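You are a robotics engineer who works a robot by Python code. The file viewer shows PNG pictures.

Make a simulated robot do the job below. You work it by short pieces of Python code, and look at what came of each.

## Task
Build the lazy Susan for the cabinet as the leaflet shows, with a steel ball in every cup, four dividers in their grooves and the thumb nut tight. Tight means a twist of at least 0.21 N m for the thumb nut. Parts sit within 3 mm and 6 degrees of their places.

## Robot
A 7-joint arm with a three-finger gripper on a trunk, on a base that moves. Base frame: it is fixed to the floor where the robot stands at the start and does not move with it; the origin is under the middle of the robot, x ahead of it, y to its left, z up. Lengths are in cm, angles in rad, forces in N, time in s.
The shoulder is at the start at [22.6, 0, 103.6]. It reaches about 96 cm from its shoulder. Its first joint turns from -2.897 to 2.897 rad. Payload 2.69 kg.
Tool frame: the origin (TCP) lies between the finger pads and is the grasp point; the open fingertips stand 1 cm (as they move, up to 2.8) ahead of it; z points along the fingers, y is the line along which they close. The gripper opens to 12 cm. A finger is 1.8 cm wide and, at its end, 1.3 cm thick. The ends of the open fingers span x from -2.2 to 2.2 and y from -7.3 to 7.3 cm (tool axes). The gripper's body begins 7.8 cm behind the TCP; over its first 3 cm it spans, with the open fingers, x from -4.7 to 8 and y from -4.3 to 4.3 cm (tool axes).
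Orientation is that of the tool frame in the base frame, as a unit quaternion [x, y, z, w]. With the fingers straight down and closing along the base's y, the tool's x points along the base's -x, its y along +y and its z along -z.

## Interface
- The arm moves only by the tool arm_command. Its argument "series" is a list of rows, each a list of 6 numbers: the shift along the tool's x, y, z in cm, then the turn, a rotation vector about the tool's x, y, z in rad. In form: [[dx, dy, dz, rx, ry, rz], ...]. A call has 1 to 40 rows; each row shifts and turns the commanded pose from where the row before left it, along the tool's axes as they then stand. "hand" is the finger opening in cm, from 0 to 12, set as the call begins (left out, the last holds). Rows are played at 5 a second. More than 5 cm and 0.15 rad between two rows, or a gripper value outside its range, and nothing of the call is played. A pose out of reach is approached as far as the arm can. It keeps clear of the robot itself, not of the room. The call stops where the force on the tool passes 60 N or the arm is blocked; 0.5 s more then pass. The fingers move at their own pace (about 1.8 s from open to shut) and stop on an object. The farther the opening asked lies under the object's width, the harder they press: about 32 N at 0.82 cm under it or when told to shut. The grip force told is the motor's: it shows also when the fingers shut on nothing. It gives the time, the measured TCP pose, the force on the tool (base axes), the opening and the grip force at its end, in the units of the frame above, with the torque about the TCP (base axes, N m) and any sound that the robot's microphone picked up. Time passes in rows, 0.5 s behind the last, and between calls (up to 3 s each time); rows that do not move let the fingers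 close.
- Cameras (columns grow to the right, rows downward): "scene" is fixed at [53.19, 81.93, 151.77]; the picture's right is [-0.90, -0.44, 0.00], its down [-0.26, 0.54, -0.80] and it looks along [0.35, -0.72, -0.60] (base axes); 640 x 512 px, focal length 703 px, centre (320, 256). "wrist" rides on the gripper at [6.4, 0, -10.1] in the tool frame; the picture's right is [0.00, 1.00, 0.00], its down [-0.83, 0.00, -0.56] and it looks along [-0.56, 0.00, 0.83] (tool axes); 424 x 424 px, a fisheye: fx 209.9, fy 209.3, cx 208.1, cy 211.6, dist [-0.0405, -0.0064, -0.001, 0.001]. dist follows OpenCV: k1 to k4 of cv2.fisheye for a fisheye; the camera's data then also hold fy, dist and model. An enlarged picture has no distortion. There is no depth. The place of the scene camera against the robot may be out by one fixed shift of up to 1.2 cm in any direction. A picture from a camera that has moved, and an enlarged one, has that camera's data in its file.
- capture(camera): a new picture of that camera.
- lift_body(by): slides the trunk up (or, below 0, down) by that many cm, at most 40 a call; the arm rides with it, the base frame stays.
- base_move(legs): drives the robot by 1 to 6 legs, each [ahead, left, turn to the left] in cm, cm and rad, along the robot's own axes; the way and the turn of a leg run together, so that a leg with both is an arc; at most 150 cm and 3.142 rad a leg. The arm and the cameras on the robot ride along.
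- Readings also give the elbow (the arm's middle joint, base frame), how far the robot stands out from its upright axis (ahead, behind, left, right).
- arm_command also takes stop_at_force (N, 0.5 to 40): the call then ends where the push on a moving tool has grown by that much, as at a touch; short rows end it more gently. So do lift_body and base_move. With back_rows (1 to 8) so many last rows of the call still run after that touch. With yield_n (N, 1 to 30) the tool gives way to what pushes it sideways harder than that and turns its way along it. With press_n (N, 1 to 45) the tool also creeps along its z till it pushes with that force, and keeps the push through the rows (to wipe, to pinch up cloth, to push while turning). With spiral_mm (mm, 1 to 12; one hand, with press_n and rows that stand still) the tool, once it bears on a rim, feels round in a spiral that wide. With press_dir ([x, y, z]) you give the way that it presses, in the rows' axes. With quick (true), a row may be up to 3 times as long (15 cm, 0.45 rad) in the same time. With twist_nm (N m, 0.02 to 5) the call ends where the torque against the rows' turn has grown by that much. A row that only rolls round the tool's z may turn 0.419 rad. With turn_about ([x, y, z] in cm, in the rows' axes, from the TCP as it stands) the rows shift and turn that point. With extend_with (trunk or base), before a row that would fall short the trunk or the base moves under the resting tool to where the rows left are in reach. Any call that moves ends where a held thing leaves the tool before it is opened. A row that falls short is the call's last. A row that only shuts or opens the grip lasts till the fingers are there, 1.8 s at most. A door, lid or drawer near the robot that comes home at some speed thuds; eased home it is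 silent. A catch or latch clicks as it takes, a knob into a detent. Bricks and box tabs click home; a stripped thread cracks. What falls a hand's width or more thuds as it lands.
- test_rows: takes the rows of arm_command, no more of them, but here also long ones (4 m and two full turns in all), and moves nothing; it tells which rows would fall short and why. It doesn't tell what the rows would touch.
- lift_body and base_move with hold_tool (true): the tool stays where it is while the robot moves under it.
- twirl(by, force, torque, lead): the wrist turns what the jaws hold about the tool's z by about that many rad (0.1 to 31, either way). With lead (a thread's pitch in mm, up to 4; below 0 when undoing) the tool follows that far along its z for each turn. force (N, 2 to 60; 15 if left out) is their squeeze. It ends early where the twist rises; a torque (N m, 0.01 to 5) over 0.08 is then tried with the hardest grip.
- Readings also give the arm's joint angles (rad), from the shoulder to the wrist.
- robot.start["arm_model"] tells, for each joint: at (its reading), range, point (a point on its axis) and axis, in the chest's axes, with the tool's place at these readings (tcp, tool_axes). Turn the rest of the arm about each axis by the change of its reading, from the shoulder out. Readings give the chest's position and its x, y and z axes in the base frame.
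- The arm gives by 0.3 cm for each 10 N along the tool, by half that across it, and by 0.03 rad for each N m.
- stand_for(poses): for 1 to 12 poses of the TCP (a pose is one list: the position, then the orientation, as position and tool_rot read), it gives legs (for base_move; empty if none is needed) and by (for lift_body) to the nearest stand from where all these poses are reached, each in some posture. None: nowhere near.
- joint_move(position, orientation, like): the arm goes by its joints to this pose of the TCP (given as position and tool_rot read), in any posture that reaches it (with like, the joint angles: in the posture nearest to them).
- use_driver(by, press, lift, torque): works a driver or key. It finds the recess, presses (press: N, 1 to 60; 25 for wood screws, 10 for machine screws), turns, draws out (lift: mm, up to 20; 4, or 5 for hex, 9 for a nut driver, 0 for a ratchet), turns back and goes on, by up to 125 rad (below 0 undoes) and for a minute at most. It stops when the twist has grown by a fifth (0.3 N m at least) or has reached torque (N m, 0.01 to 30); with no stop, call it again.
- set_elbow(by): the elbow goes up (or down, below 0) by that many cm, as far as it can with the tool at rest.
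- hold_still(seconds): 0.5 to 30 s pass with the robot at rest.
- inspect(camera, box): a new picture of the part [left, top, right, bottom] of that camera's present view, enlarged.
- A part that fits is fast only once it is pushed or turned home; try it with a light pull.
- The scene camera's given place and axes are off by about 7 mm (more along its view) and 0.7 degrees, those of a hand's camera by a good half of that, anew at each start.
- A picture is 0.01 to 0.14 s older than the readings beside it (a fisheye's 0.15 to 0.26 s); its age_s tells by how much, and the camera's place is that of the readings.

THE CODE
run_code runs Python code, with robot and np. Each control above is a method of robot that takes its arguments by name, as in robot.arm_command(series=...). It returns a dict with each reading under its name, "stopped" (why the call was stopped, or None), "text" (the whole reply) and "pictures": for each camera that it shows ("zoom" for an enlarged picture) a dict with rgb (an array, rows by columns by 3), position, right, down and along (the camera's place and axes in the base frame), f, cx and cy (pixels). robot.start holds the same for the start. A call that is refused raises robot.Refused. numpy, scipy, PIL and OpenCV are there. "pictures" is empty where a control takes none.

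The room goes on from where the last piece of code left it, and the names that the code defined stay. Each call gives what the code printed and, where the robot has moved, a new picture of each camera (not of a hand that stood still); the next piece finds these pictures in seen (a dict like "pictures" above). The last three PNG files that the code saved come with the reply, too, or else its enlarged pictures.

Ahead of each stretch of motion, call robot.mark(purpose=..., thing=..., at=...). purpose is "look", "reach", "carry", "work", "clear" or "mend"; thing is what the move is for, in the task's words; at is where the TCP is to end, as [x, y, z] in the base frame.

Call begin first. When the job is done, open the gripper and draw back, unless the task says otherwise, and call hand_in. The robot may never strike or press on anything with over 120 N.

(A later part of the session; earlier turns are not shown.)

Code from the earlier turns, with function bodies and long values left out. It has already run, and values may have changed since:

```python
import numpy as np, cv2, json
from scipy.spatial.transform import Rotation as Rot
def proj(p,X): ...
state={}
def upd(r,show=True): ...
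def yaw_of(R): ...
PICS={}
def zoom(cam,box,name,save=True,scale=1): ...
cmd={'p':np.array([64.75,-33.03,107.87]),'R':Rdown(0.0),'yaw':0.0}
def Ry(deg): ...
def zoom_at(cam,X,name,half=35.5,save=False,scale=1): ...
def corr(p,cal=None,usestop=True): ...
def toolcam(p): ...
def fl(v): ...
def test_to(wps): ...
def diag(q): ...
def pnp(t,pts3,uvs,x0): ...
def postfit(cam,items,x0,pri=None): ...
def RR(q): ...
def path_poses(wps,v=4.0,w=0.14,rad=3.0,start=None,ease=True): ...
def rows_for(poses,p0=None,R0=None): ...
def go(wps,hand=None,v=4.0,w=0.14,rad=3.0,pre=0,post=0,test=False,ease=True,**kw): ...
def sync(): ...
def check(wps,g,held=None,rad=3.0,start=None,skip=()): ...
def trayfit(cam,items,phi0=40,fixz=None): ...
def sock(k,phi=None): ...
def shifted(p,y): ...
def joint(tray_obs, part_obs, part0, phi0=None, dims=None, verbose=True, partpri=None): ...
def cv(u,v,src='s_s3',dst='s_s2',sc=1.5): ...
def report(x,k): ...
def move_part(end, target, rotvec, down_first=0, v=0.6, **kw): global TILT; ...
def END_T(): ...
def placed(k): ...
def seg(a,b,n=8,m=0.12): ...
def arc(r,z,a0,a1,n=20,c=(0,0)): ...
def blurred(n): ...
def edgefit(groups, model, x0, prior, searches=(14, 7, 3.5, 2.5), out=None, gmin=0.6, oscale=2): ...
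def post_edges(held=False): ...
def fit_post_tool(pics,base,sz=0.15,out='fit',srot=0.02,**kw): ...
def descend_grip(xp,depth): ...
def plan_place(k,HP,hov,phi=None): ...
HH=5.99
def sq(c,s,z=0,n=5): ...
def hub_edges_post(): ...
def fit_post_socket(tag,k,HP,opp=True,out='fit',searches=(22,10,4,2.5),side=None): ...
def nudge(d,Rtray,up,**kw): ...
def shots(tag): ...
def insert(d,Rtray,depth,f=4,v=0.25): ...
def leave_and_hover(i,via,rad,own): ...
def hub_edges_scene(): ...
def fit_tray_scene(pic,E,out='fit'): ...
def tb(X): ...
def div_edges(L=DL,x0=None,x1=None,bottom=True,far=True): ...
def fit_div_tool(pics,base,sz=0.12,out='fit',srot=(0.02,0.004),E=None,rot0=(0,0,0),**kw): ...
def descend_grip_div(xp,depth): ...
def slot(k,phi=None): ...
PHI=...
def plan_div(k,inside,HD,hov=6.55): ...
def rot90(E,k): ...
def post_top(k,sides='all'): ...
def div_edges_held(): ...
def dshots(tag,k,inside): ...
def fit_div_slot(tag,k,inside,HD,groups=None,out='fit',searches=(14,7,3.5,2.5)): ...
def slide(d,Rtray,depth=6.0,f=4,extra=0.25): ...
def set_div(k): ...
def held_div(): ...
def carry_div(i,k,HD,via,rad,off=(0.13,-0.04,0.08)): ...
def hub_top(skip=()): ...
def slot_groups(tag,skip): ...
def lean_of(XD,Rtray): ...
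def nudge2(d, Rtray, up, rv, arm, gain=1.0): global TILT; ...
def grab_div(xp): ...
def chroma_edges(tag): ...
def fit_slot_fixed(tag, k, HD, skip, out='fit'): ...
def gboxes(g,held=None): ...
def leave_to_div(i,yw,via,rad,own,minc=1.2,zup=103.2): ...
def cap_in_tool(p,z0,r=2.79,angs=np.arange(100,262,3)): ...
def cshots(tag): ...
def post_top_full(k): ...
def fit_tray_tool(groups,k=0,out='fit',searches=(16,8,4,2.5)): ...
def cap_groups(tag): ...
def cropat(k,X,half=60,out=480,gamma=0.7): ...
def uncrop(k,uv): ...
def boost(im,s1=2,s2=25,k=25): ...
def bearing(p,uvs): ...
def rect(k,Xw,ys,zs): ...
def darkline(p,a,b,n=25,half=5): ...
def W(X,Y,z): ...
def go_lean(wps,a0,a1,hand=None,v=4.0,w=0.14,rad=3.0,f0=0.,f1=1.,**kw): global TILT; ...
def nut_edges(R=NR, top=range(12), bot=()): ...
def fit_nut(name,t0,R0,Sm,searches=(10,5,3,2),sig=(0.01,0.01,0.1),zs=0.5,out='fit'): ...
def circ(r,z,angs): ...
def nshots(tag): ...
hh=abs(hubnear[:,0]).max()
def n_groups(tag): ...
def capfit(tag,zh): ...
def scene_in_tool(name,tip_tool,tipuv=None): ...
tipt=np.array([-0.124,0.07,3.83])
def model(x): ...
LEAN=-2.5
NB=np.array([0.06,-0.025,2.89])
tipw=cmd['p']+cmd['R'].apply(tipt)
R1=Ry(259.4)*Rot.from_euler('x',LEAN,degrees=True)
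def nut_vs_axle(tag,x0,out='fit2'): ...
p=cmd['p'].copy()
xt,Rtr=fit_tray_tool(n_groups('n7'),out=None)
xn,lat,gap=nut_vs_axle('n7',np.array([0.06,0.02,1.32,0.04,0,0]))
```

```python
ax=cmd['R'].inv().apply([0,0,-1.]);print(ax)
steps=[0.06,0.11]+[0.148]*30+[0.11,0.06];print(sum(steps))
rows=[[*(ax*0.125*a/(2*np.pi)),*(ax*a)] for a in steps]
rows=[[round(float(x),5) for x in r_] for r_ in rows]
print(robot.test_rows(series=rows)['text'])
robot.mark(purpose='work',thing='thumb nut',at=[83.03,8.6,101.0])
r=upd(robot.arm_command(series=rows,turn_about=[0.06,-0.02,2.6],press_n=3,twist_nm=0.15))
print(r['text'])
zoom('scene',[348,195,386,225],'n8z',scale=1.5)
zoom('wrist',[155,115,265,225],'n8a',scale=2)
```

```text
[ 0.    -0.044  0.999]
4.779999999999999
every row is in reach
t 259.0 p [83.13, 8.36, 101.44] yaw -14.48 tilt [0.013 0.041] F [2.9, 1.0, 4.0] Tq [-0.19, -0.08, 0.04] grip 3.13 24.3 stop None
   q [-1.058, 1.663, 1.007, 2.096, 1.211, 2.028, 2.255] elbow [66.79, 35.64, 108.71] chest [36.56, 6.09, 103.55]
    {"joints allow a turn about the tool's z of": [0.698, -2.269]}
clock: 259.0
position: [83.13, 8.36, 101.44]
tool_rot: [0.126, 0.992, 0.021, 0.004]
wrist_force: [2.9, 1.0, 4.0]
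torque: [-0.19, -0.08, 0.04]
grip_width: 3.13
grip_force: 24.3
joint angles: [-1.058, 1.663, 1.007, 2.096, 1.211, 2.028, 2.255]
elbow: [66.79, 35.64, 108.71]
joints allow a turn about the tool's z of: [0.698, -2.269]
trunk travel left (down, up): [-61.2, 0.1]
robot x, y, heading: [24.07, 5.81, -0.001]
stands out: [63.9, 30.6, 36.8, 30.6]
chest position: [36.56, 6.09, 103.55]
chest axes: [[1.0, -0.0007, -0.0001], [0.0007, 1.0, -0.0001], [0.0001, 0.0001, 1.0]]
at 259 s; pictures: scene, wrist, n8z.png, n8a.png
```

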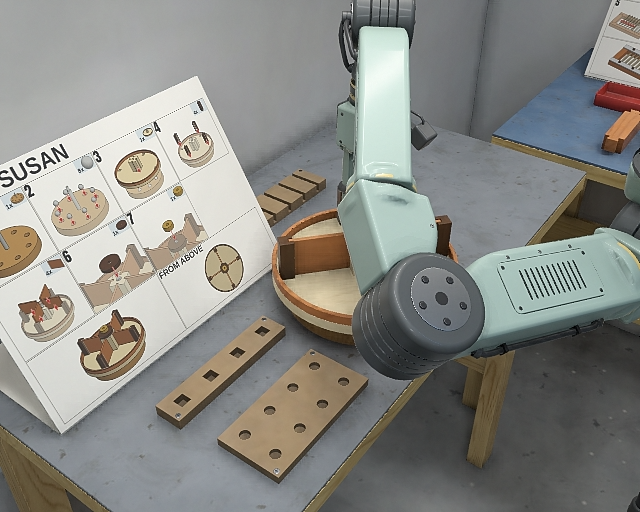

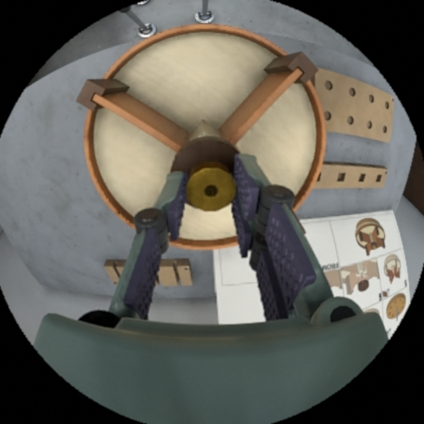

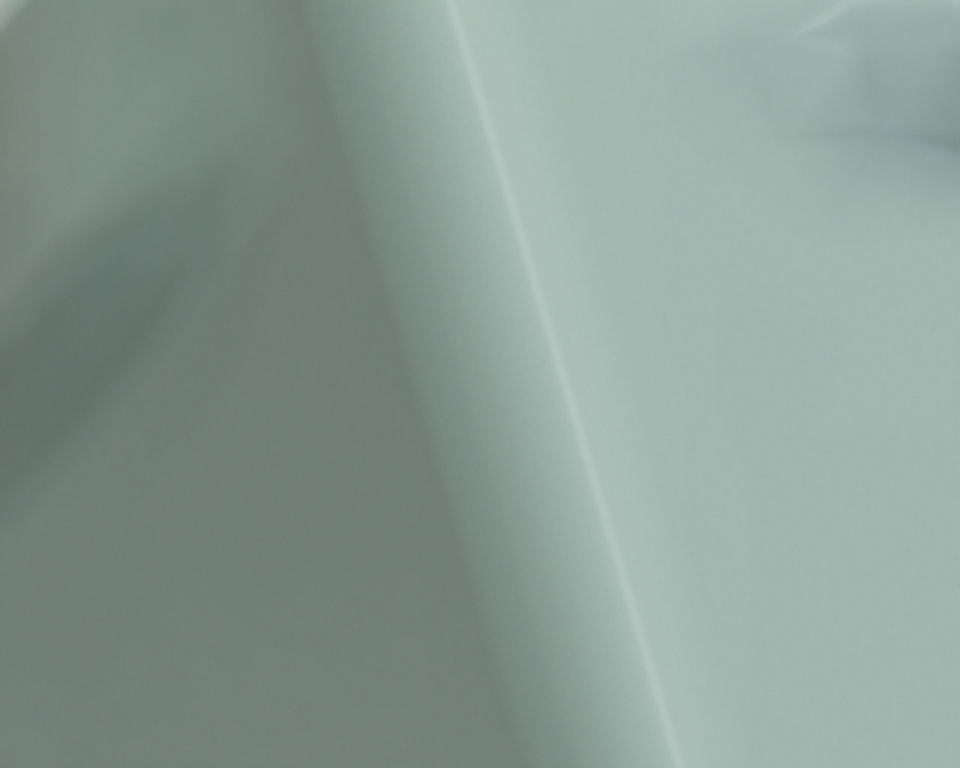

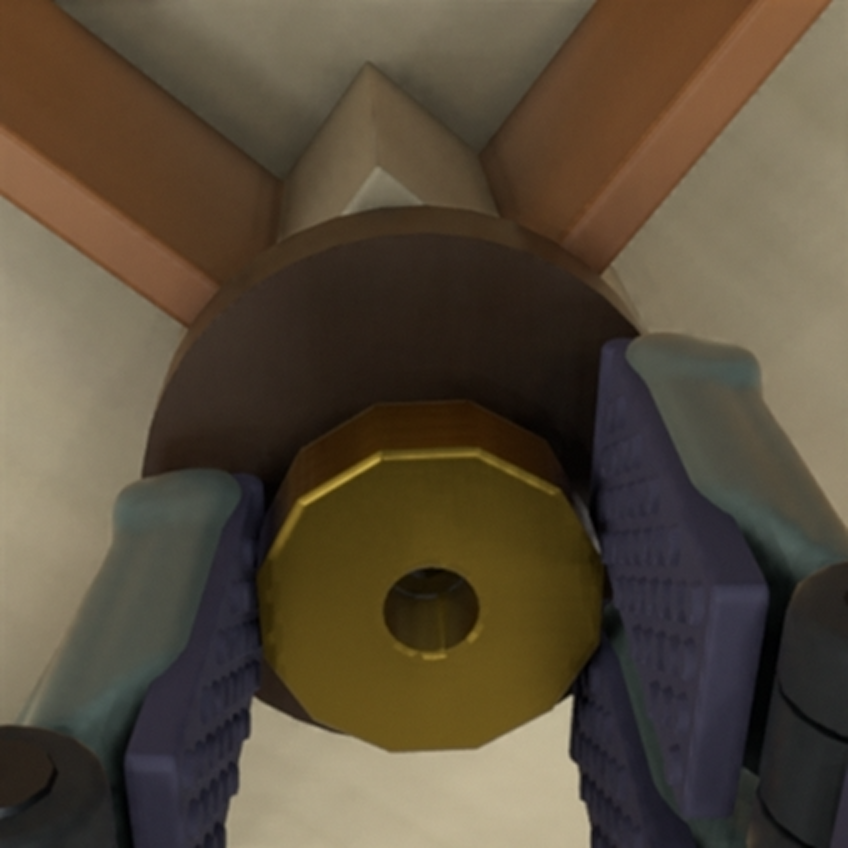

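```python
sync();cmd['yaw']=yaw_of(state['R'])
def axle_fit(tag,out='fit'):
    cam=(yaw_of(state['R'])-180-PHI)%360;k=int(cam//90);rel=cam-90*k
    zoom('wrist',[155,115,265,225],tag+'a',save=False)
    zoom_at('wrist',sock(k%4)+[0,0,6],tag+'e');zoom_at('wrist',sock((k+1)%4)+[0,0,6],tag+'d')
    hubc=np.vstack([seg((hh,hh,0),(hh,hh,HH),6),seg((hh,hh,0),(hh,0.5,0),5),seg((hh,hh,0),(0.5,hh,0),5)])
    capc=np.vstack([circ(2.79,HH+0.08,rel+np.arange(-35,36,5)),circ(2.79,HH+1.08,rel+np.arange(-30,31,5))])
    g=[(tag+'a','tray',np.vstack([hubc,capc])),(tag+'e','tray',post_top_full(0)),(tag+'d','tray',post_top_full(1))]
    x,R=fit_tray_tool(g,k=k,out=out);up=R.apply([0,0,1]);print('rel',rel,'up in tool',up,'tip',x[:3]+1.88*up);return x,R
xt,Rtr=axle_fit('n8')
xn=fit_nut('n8a',[0.06,0.02,1.31],Rot.identity(),nut_edges(1.605,top=(4,5,6,7,8),bot=(11,0,1)),sig=(0.03,0.03,0.1),zs=0.1,out='fit2')
for t in ('n6a','n7a'): fit_nut(t,[0.06,0.02,1.31],Rot.identity(),nut_edges(1.605,top=(4,5,6,7,8),bot=(11,0,1)),sig=(0.03,0.03,0.1),zs=0.1,out=None)
```

```text
edges 90 of 92 median res 0.47
hub top in tool [ 0.12  -0.108  4.267  0.001  0.     0.032] [0.007 0.013 0.028 0.002 0.003 0.001] from readings [0.212 0.147 4.426]
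rel 36.06901193543314 up in tool [-0.004  0.043 -0.999] tip [ 0.112 -0.026  2.388]
edges 39 of 40 median res 0.16
nut in tool [ 0.077  0.02   1.28   0.006  0.007 -0.039] [0.021 0.022 0.041 0.028 0.025 0.032]
edges 38 of 40 median res 0.23
nut in tool [ 0.071  0.01   1.301  0.007 -0.002 -0.014] [0.022 0.023 0.043 0.028 0.026 0.033]
edges 39 of 40 median res 0.22
nut in tool [ 0.078  0.018  1.32   0.008 -0.002 -0.017] [0.022 0.023 0.045 0.029 0.026 0.034]
at 259 s; pictures: fit.png, fit2.png
```

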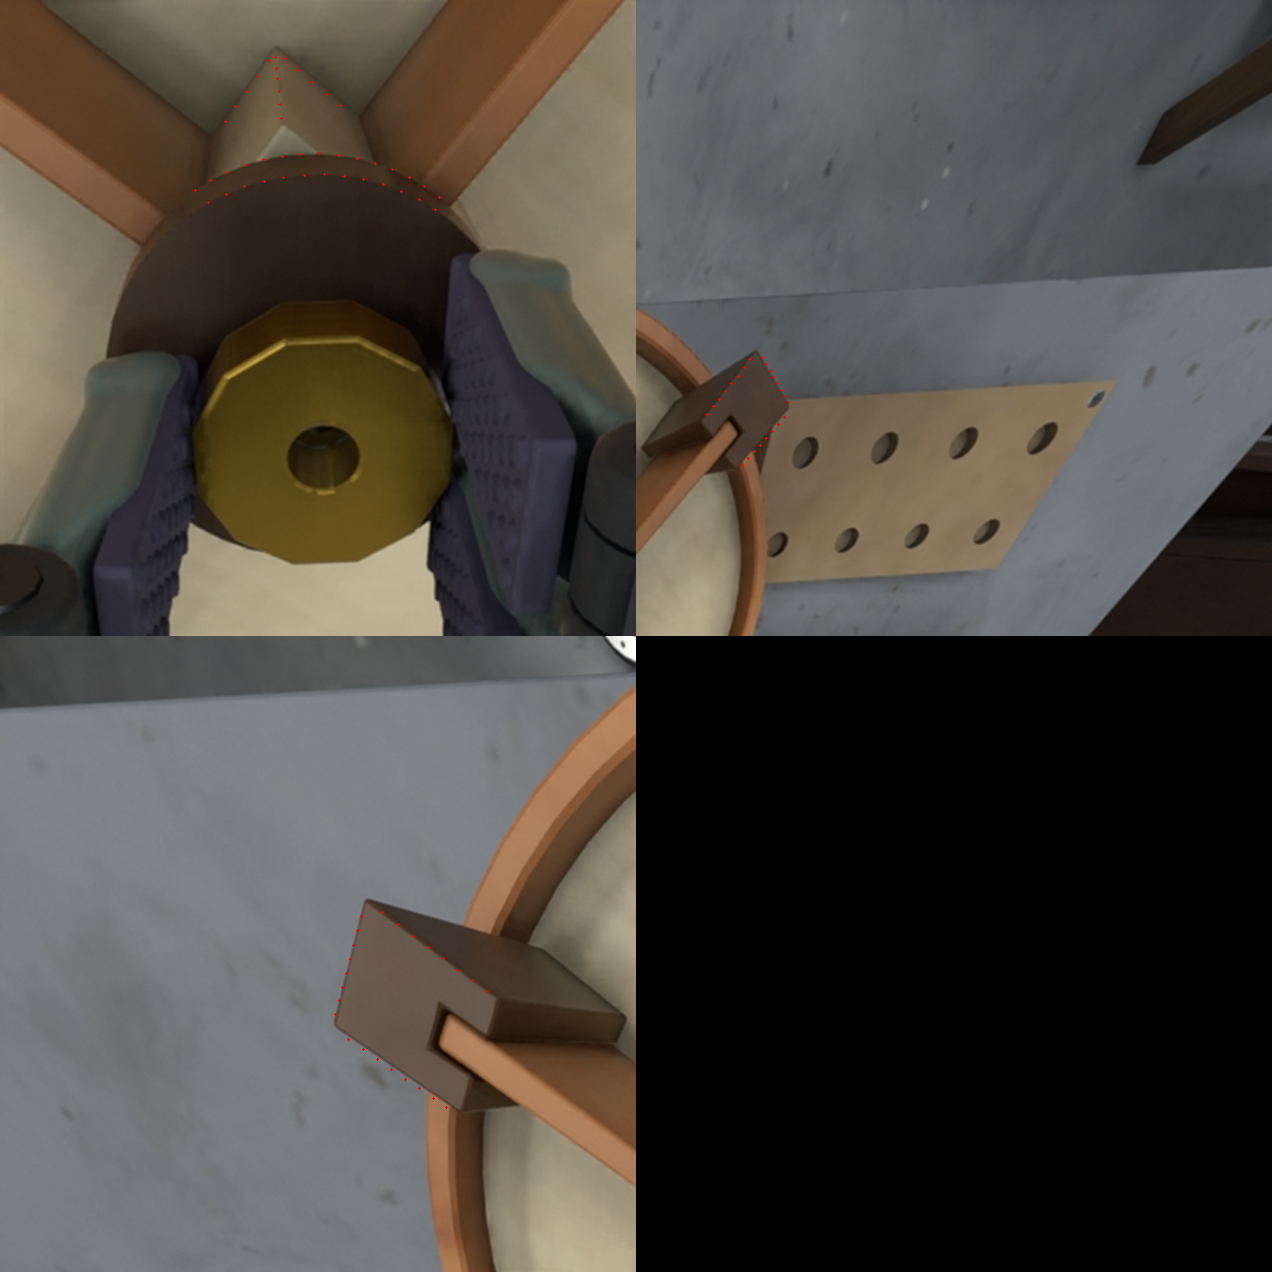

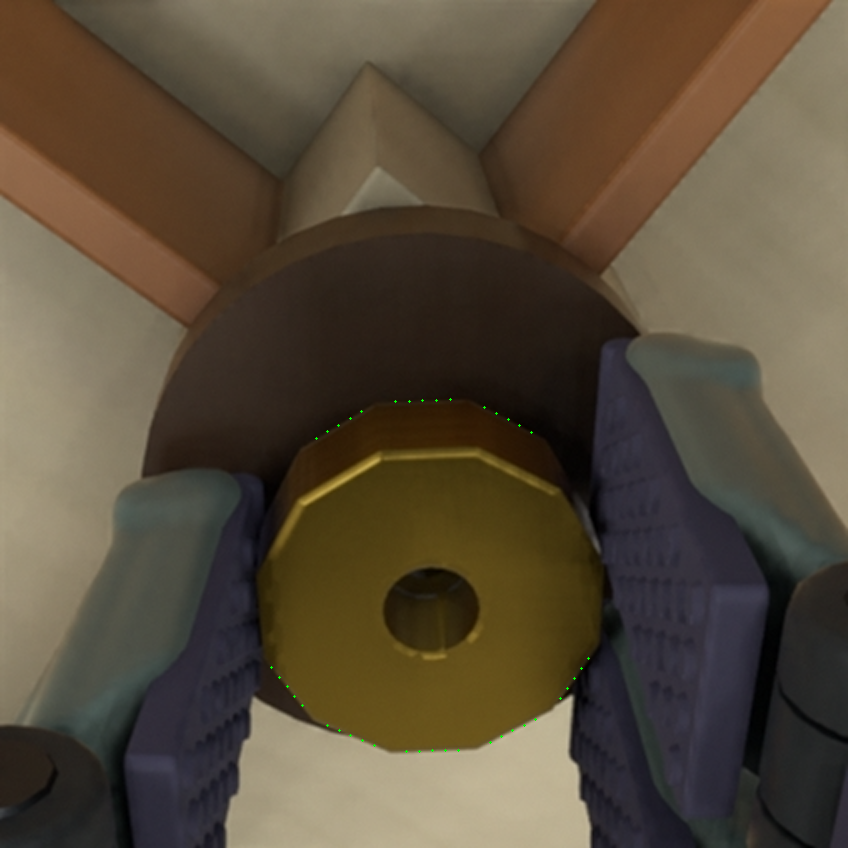

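```python
up=Rtr.apply([0,0,1]);a=-up
Rl=Rot.from_rotvec(np.cross([0,0,1.],a));sh=np.array([0.10,0.07,-0.08]);print(Rl.as_rotvec())
rolls=[0,0,-0.05,-0.12,-0.135]+[-0.3]+[-0.41]*8+[-0.35,-0.22,-0.1];print(sum(rolls))
fr=[0,0.15,0.5,0.8,1.0]+[1.0]*12
P=np.zeros(3);R=Rot.identity();rows=[];tot=0
for dz,f in zip(rolls,fr):
    tot+=dz;Pn=sh*f;Rn=Rot.from_rotvec(Rl.as_rotvec()*f)*Rot.from_rotvec([0,0,tot])
    rows.append([round(float(x),5)+0. for x in np.r_[R.inv().apply(Pn-P),(R.inv()*Rn).as_rotvec()]]);P,R=Pn,Rn
print(np.array(rows)[:7]);print(robot.test_rows(series=rows)['text'])
r=upd(robot.arm_command(series=rows,hand=4.2));sync();cmd['yaw']=yaw_of(state['R'])%360;TILT=Rot.identity()
xt,Rtr=axle_fit('n9',out=None)
xn=fit_nut('n9a',[0.0,0.0,1.35],Rot.identity(),nut_edges(1.605,top=range(2,11),bot=(11,0,1)),sig=(0.005,0.005,0.3),zs=0.2,out='fit2')
zoom('scene',[343,192,391,230],'n9z',scale=1.5)
```

```text
[ 0.043  0.004 -0.   ]
-4.555
[[ 0.     0.     0.     0.     0.     0.   ]
 [ 0.015  0.011 -0.012  0.006  0.001  0.   ]
 [ 0.035  0.024 -0.028  0.015  0.002 -0.05 ]
 [ 0.029  0.022 -0.024  0.013  0.003 -0.12 ]
 [ 0.017  0.017 -0.016  0.008  0.003 -0.135]
 [ 0.     0.     0.     0.     0.    -0.3  ]
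 [ 0.     0.     0.     0.     0.    -0.41 ]]
every row is in reach
t 263.5 p [82.85, 8.59, 101.44] yaw -113.16 tilt [0. 0.] F [-0.3, -0.5, 0.4] Tq [0.02, -0.03, -0.02] grip 4.25 0.0 stop None
   q [-1.248, 1.976, 1.173, 2.087, 1.023, 1.688, -2.122] elbow [60.09, 36.18, 119.06] chest [36.55, 6.08, 103.58]
    {"joints allow a turn about the tool's z of": [5.236, -0.349]}
edges 90 of 92 median res 0.36
hub top in tool [ 0.063  0.125  4.403  0.002  0.003 -0.017] [0.007 0.013 0.027 0.002 0.003 0.001] from readings [0.2   0.099 4.416]
rel 27.38975845033349 up in tool [-0.003  0.002 -1.   ] tip [0.056 0.128 2.524]
edges 52 of 60 median res 0.36
nut in tool [-0.008  0.11   1.53  -0.     0.    -0.183] [0.022 0.009 0.039 0.005 0.005 0.033]
at 264 s; pictures: scene, wrist, fit2.png, n9z.png
```

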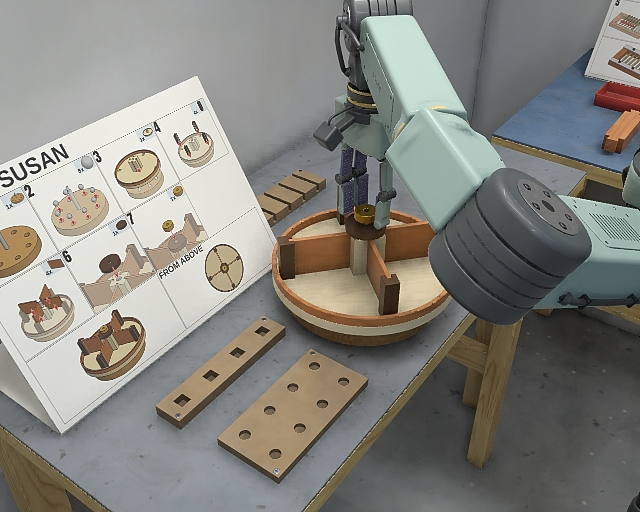

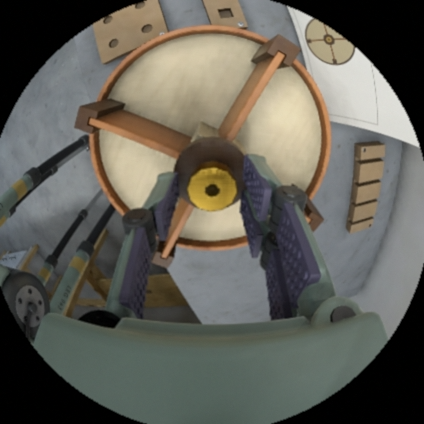

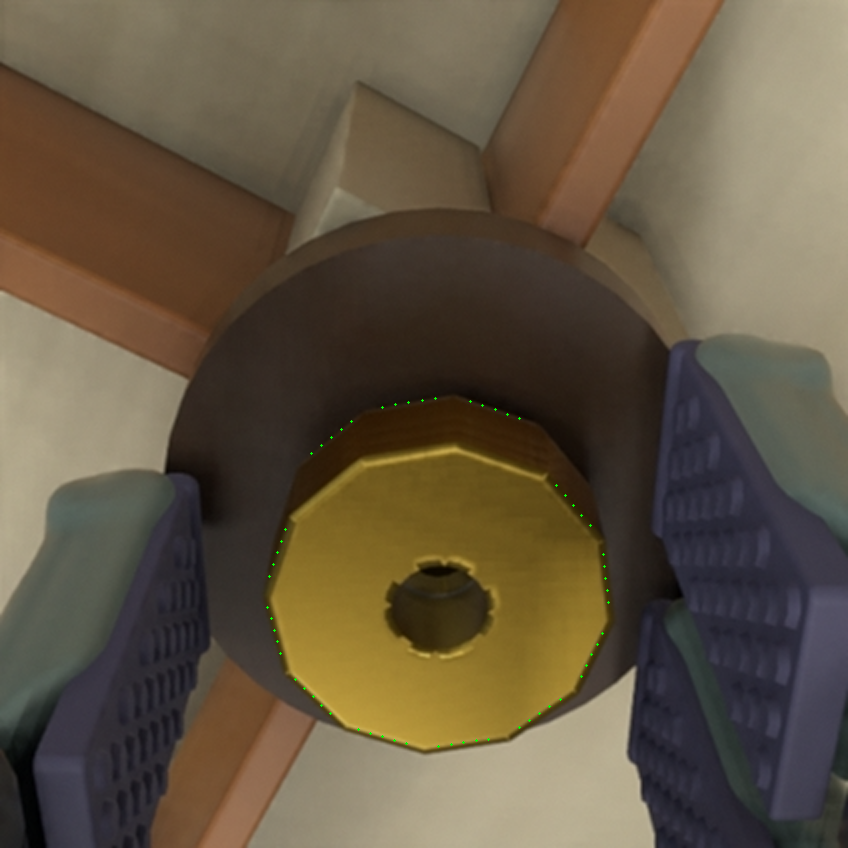

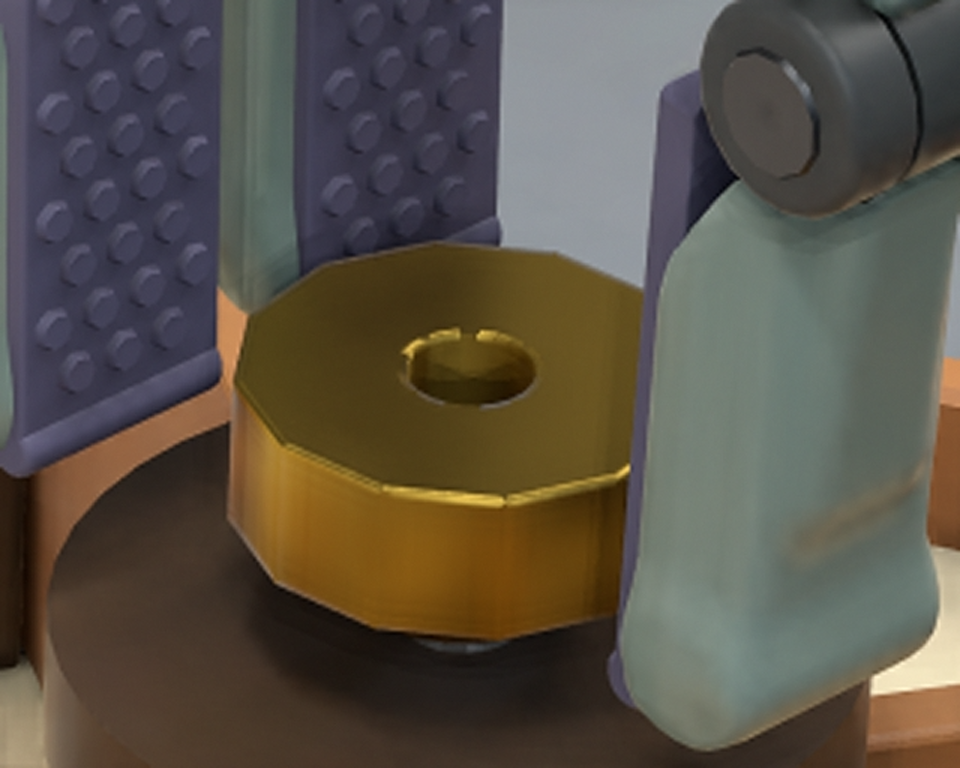

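```python
r=upd(robot.arm_command(series=[[0.02,0.06,0.05,0,0,0],[0.01,0.04,0.04,0,0,0]]))
r=upd(robot.twirl(by=22,force=15,torque=0.08,lead=1.25));print(r['text'])
sync();cmd['yaw']=yaw_of(state['R'])%360
zoom('wrist',[155,115,265,225],'n10a',scale=2)
zoom('scene',[343,192,391,230],'n10z',scale=1.5)
```

```text
t 264.2 p [82.85, 8.6, 101.29] yaw -113.41 tilt [0. 0.] F [-0.5, -0.8, 0.3] Tq [0.02, 0.02, -0.01] grip 4.25 0.0 stop None
   q [-1.244, 1.974, 1.176, 2.089, 1.025, 1.686, -2.121] elbow [60.18, 35.89, 119.04] chest [36.56, 6.08, 103.58]
    {"joints allow a turn about the tool's z of": [5.236, -0.349]}
t 334.4 p [83.04, 8.61, 101.92] yaw -33.98 tilt [0.021 0.006] F [-0.1, 0.2, 0.4] Tq [0.03, 0.0, 0.02] grip 4.75 0.1 stop None
   q [-1.075, 1.66, 0.993, 2.094, 1.197, 2.009, 2.606] elbow [66.06, 35.84, 108.92] chest [36.65, 5.99, 103.78]
    {'mean force': [-0.12, -0.11, -0.39], 'fingers rolled': 17.453, 'strokes': 6}
clock: 334.4
position: [83.04, 8.61, 101.92]
tool_rot: [0.292, 0.956, 0.006, 0.009]
wrist_force: [-0.1, 0.2, 0.4]
mean force: [-0.12, -0.11, -0.39]
torque: [0.03, 0.0, 0.02]
grip_width: 4.75
grip_force: 0.1
joint angles: [-1.075, 1.66, 0.993, 2.094, 1.197, 2.009, 2.606]
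elbow: [66.06, 35.84, 108.92]
trunk travel left (down, up): [-61.6, -0.2]
robot x, y, heading: [24.07, 5.81, -0.001]
stands out: [63.7, 30.6, 37.2, 30.6]
chest position: [36.65, 5.99, 103.78]
chest axes: [[1.0, -0.0008, 0.0], [0.0008, 1.0, 0.0], [0.0, 0.0, 1.0]]
fingers rolled: 17.453
strokes: 6
at 334 s; pictures: scene, wrist, n10a.png, n10z.png
```

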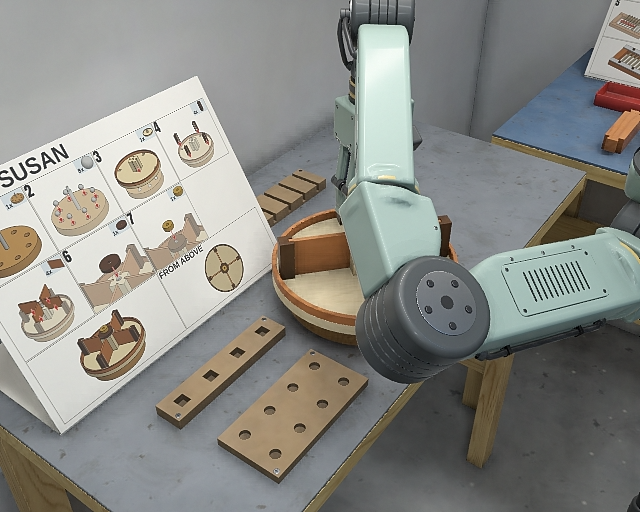

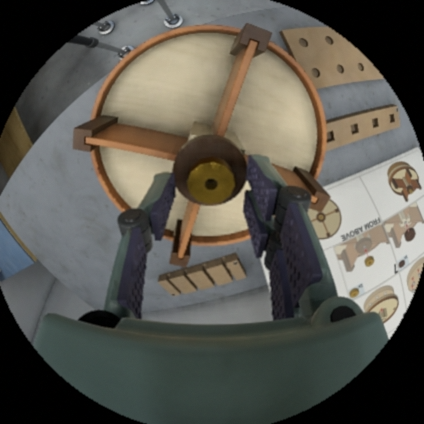

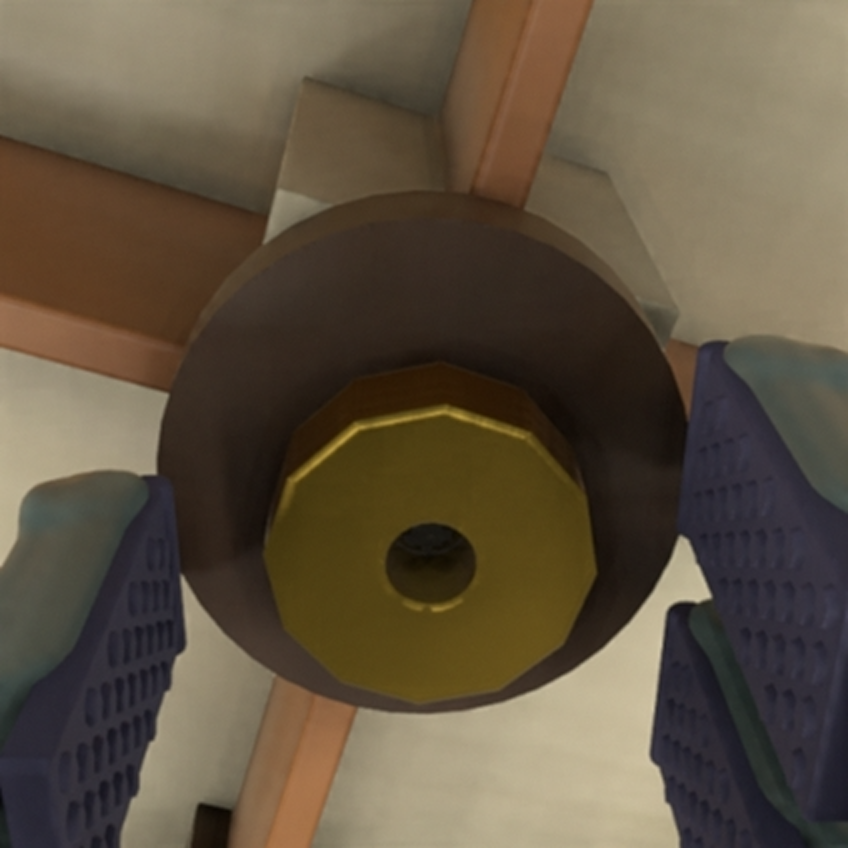

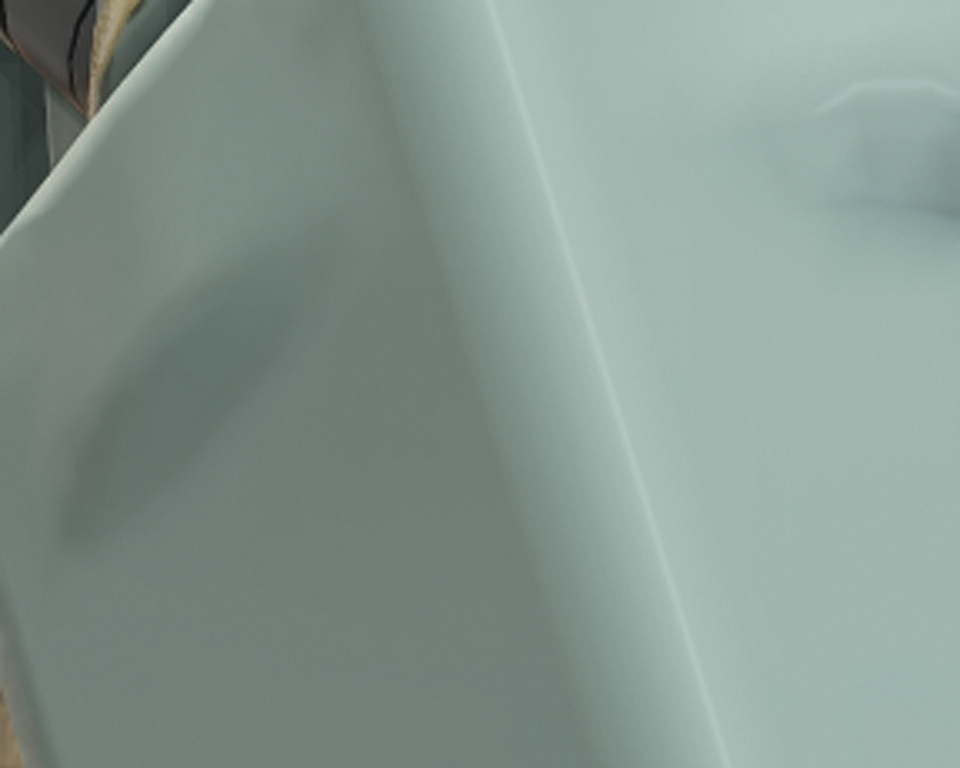

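```python
def axle_fit2(tag,out='fit'):
    cam=(yaw_of(state['R'])-180-PHI)%360;k=int(cam//90);rel=cam-90*k
    zoom('wrist',[155,115,265,225],tag+'a',save=False)
    zoom_at('wrist',sock(k%4)+[0,0,6],tag+'e',half=36.5);zoom_at('wrist',sock((k+1)%4)+[0,0,6],tag+'d',half=36.5)
    hubc=np.vstack([seg((hh,hh,0),(hh,hh,HH),6),seg((hh,hh,0),(hh,0.5,0),5)])
    capc=np.vstack([circ(2.80,HH+0.08,rel+np.arange(-35,36,5)),circ(2.80,HH+1.08,rel+np.r_[np.arange(-30,31,5),np.arange(-90,-59,6),np.arange(60,80,6)])])
    g=[(tag+'a','tray',np.vstack([hubc,capc])),(tag+'e','tray',post_top_full(0)),(tag+'d','tray',post_top_full(1))]
    x,R=fit_tray_tool(g,k=k,out=out);up=R.apply([0,0,1]);print('rel',rel,'up in tool',up,'tip',x[:3]+1.88*up);return x,R
def nut_height(name,xt,Rtr,h0=2.65,out='fit2',top=range(2,11)):
    # nut on the axle: height of its top over the hub top, and its turn
    up=Rtr.apply([0,0,1]);Rl=Rot.from_rotvec(np.cross([0,0,1.],-up));tw=toolcam(PICS[name]);best=None
    def model(x): return {name:tw},{'nut':(Rl*Rot.from_rotvec([0,0,x[1]]),xt[:3]+up*x[0]+[x[2],x[3],0])}
    img=blurred(name);gm=np.linalg.norm(np.stack(np.gradient(img.mean(2))),axis=0);Sm=nut_edges(1.605,top=top,bot=(11,0,1))
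    for h in np.arange(h0-0.5,h0+0.5,0.03):
        for a in np.radians(np.arange(-15,15,2.)):
            R,t=model([h,a,0,0])[1]['nut'];uv=np.round(proj(tw,R.apply(Sm[:,:3])+t)).astype(int);s=np.sqrt(gm[uv[:,1],uv[:,0]]).sum()
            if best is None or s>best[0]:best=(s,h,a)
    x,sd=edgefit([(name,'nut',Sm)],model,[best[1],best[2],0,0],lambda x:np.r_[x[2:]/0.015],searches=(4,3,2),out=out,oscale=2)
    print('nut top over cap top %.3f'%(x[0]-1.08),'turn %.1f'%np.degrees(x[1]),x[2:],'top in tool',model(x)[1]['nut'][1]);return x
x9=(xt.copy(),Rtr)
nut_height('n9a',*x9,h0=2.9,out=None)
xt,Rtr=axle_fit2('n10');xh=nut_height('n10a',xt,Rtr)
print(state['r'].keys())
```

```text
edges 52 of 60 median res 0.30
nut top over cap top 1.886 turn 18.8 [-0.012  0.002] top in tool [0.04  0.132 1.437]
edges 92 of 97 median res 0.33
hub top in tool [ 0.122 -0.032  4.865 -0.001  0.003  0.   ] [0.007 0.01  0.028 0.002 0.003 0.001] from readings [0.154 0.011 4.895]
rel 16.573653367464885 up in tool [-0.017  0.016 -1.   ] tip [ 0.09  -0.002  2.986]
edges 59 of 60 median res 0.28
nut top over cap top 1.604 turn 19.0 [0.002 0.035] top in tool [0.079 0.046 2.181]
dict_keys(['stopped', 'text', 'clock', 'position', 'tool_rot', 'wrist_force', 'mean force', 'torque', 'grip_width', 'grip_force', 'joint angles', 'elbow', 'trunk travel left (down, up)', 'robot x, y, heading', 'stands out', 'chest position', 'chest axes', 'fingers rolled', 'strokes', 'pictures'])
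at 334 s; pictures: fit.png, fit2.png
```

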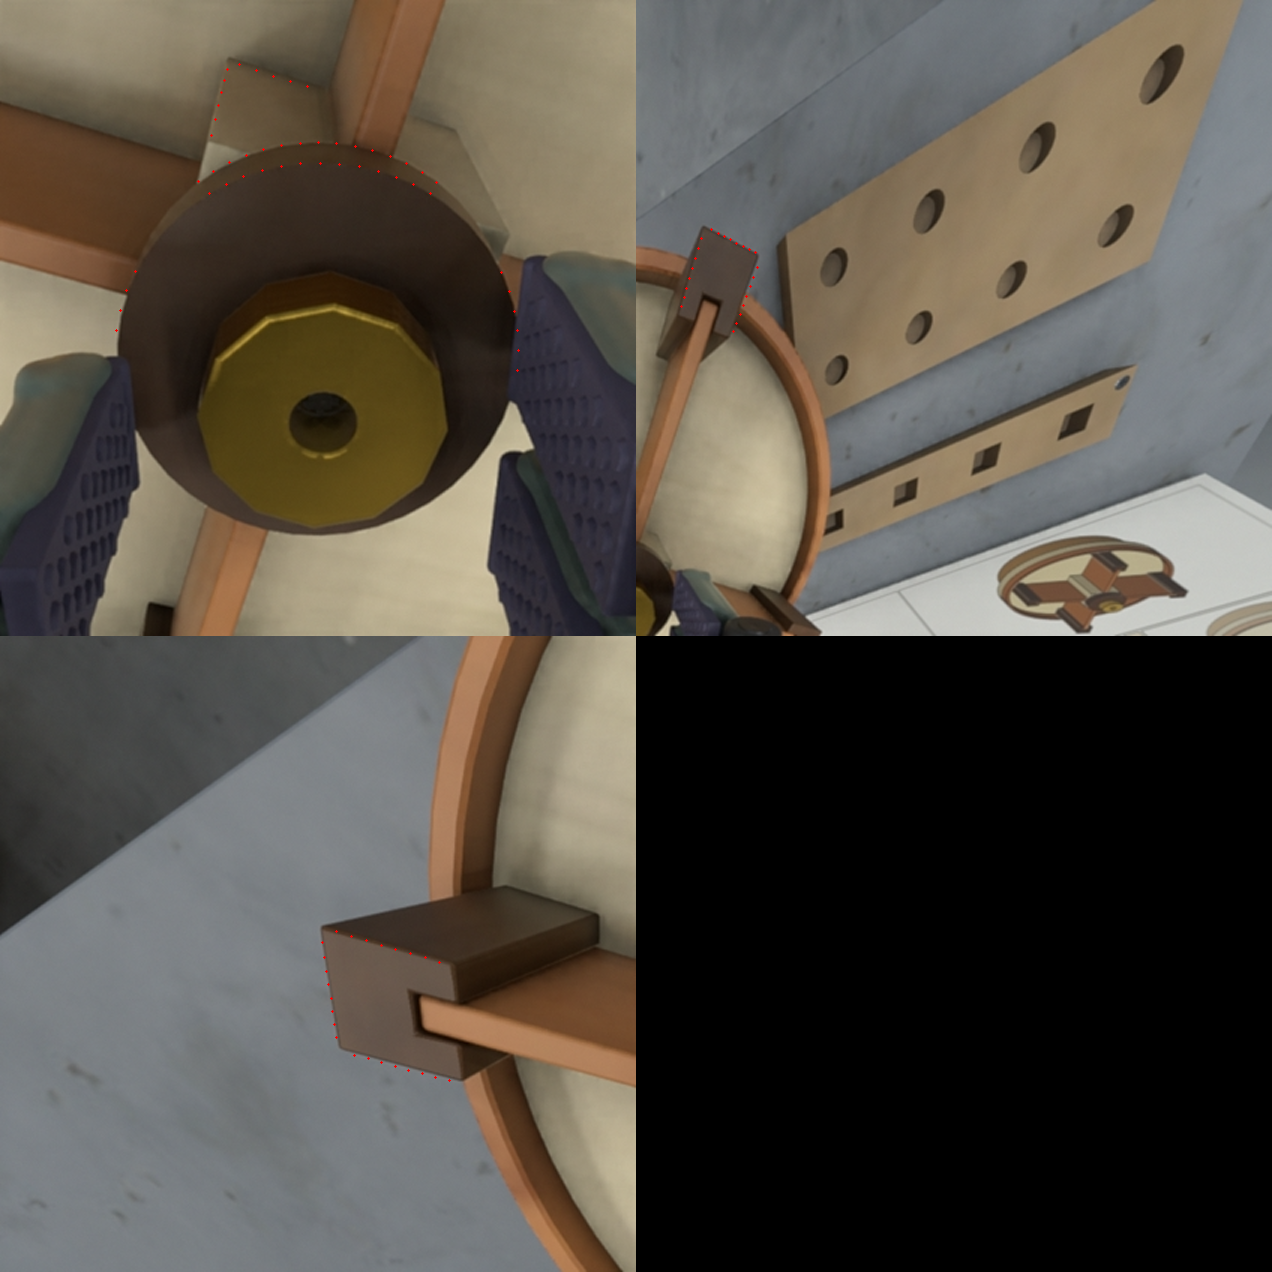

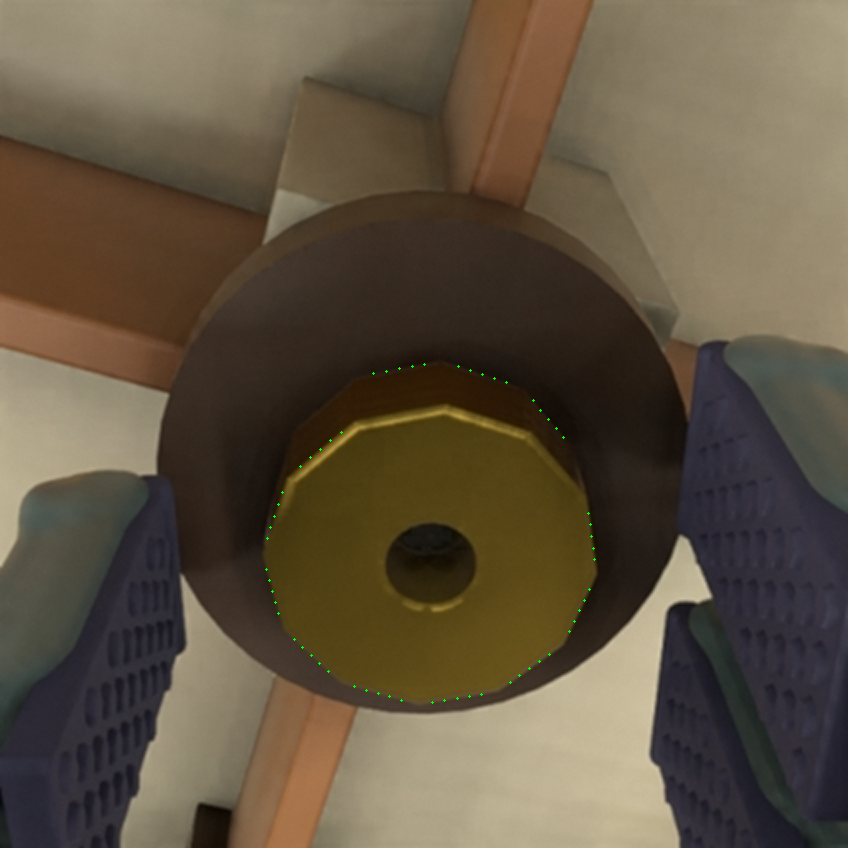

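```python
def back_stroke(total,sh,up):
    Rl=Rot.from_rotvec(np.cross([0,0,1.],-up))
    head=[-0.05,-0.11,-0.14,-0.14];rest=total-sum(head);n=int(np.ceil((abs(rest)-0.6)/0.41))
    rolls=head+[(rest+0.6)/n]*n+[-0.3,-0.2,-0.1];fr=[0.2,0.5,0.8,1.0]+[1.0]*(n+3)
    P=np.zeros(3);R=Rot.identity();rows=[];tot=0
    for dz,f in zip(rolls,fr):
        tot+=dz;Pn=np.array(sh)*f;Rn=Rot.from_rotvec(Rl.as_rotvec()*f)*Rot.from_rotvec([0,0,tot])
        rows.append([round(float(x),5)+0. for x in np.r_[R.inv().apply(Pn-P),(R.inv()*Rn).as_rotvec()]]);P,R=Pn,Rn
    return rows
rows=back_stroke(-4.904,[0.056,0.045,0.75],Rtr.apply([0,0,1]));print(np.array(rows)[:6]);print(robot.test_rows(series=rows)['text'])
robot.mark(purpose='work',thing='thumb nut',at=[83.0,8.6,101.1])
r=upd(robot.arm_command(series=rows,hand=4.2));sync();cmd['yaw']=yaw_of(state['R'])%360
xt,Rtr=axle_fit2('n11',out=None);xh=nut_height('n11a',xt,Rtr)
zoom('scene',[343,192,391,230],'n11z',scale=1.5)
zoom('scene',[265,215,465,375],'n11b',scale=1.5)
```

```text
[[ 0.011  0.009  0.15   0.003  0.003 -0.05 ]
 [ 0.015  0.015  0.225  0.004  0.006 -0.11 ]
 [ 0.012  0.018  0.225  0.004  0.006 -0.14 ]
 [ 0.006  0.013  0.15   0.002  0.004 -0.14 ]
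 [ 0.     0.     0.     0.     0.    -0.386]
 [ 0.     0.     0.     0.     0.    -0.386]]
every row is in reach
t 338.3 p [83.0, 8.72, 101.03] yaw -112.84 tilt [-0.008  0.002] F [-0.1, 0.2, 0.5] Tq [0.02, -0.02, -0.02] grip 4.2 0.0 stop None
   q [-1.248, 1.977, 1.192, 2.091, 1.025, 1.676, -2.122] elbow [59.85, 35.85, 119.22] chest [36.48, 6.06, 103.92]
    {"joints allow a turn about the tool's z of": [5.236, -0.349]}
edges 95 of 97 median res 0.32
hub top in tool [-0.02   0.124  4.105  0.003  0.003 -0.016] [0.007 0.01  0.029 0.002 0.003 0.001] from readings [0.028 0.046 4.006]
rel 27.70772397842967 up in tool [-0.005 -0.006 -1.   ] tip [-0.03   0.114  2.225]
edges 43 of 60 median res 0.45
nut top over cap top 1.515 turn -0.8 [-0.01   0.001] top in tool [-0.043  0.11   1.51 ]
at 338 s; pictures: scene, wrist, fit2.png, n11z.png, n11b.png
```

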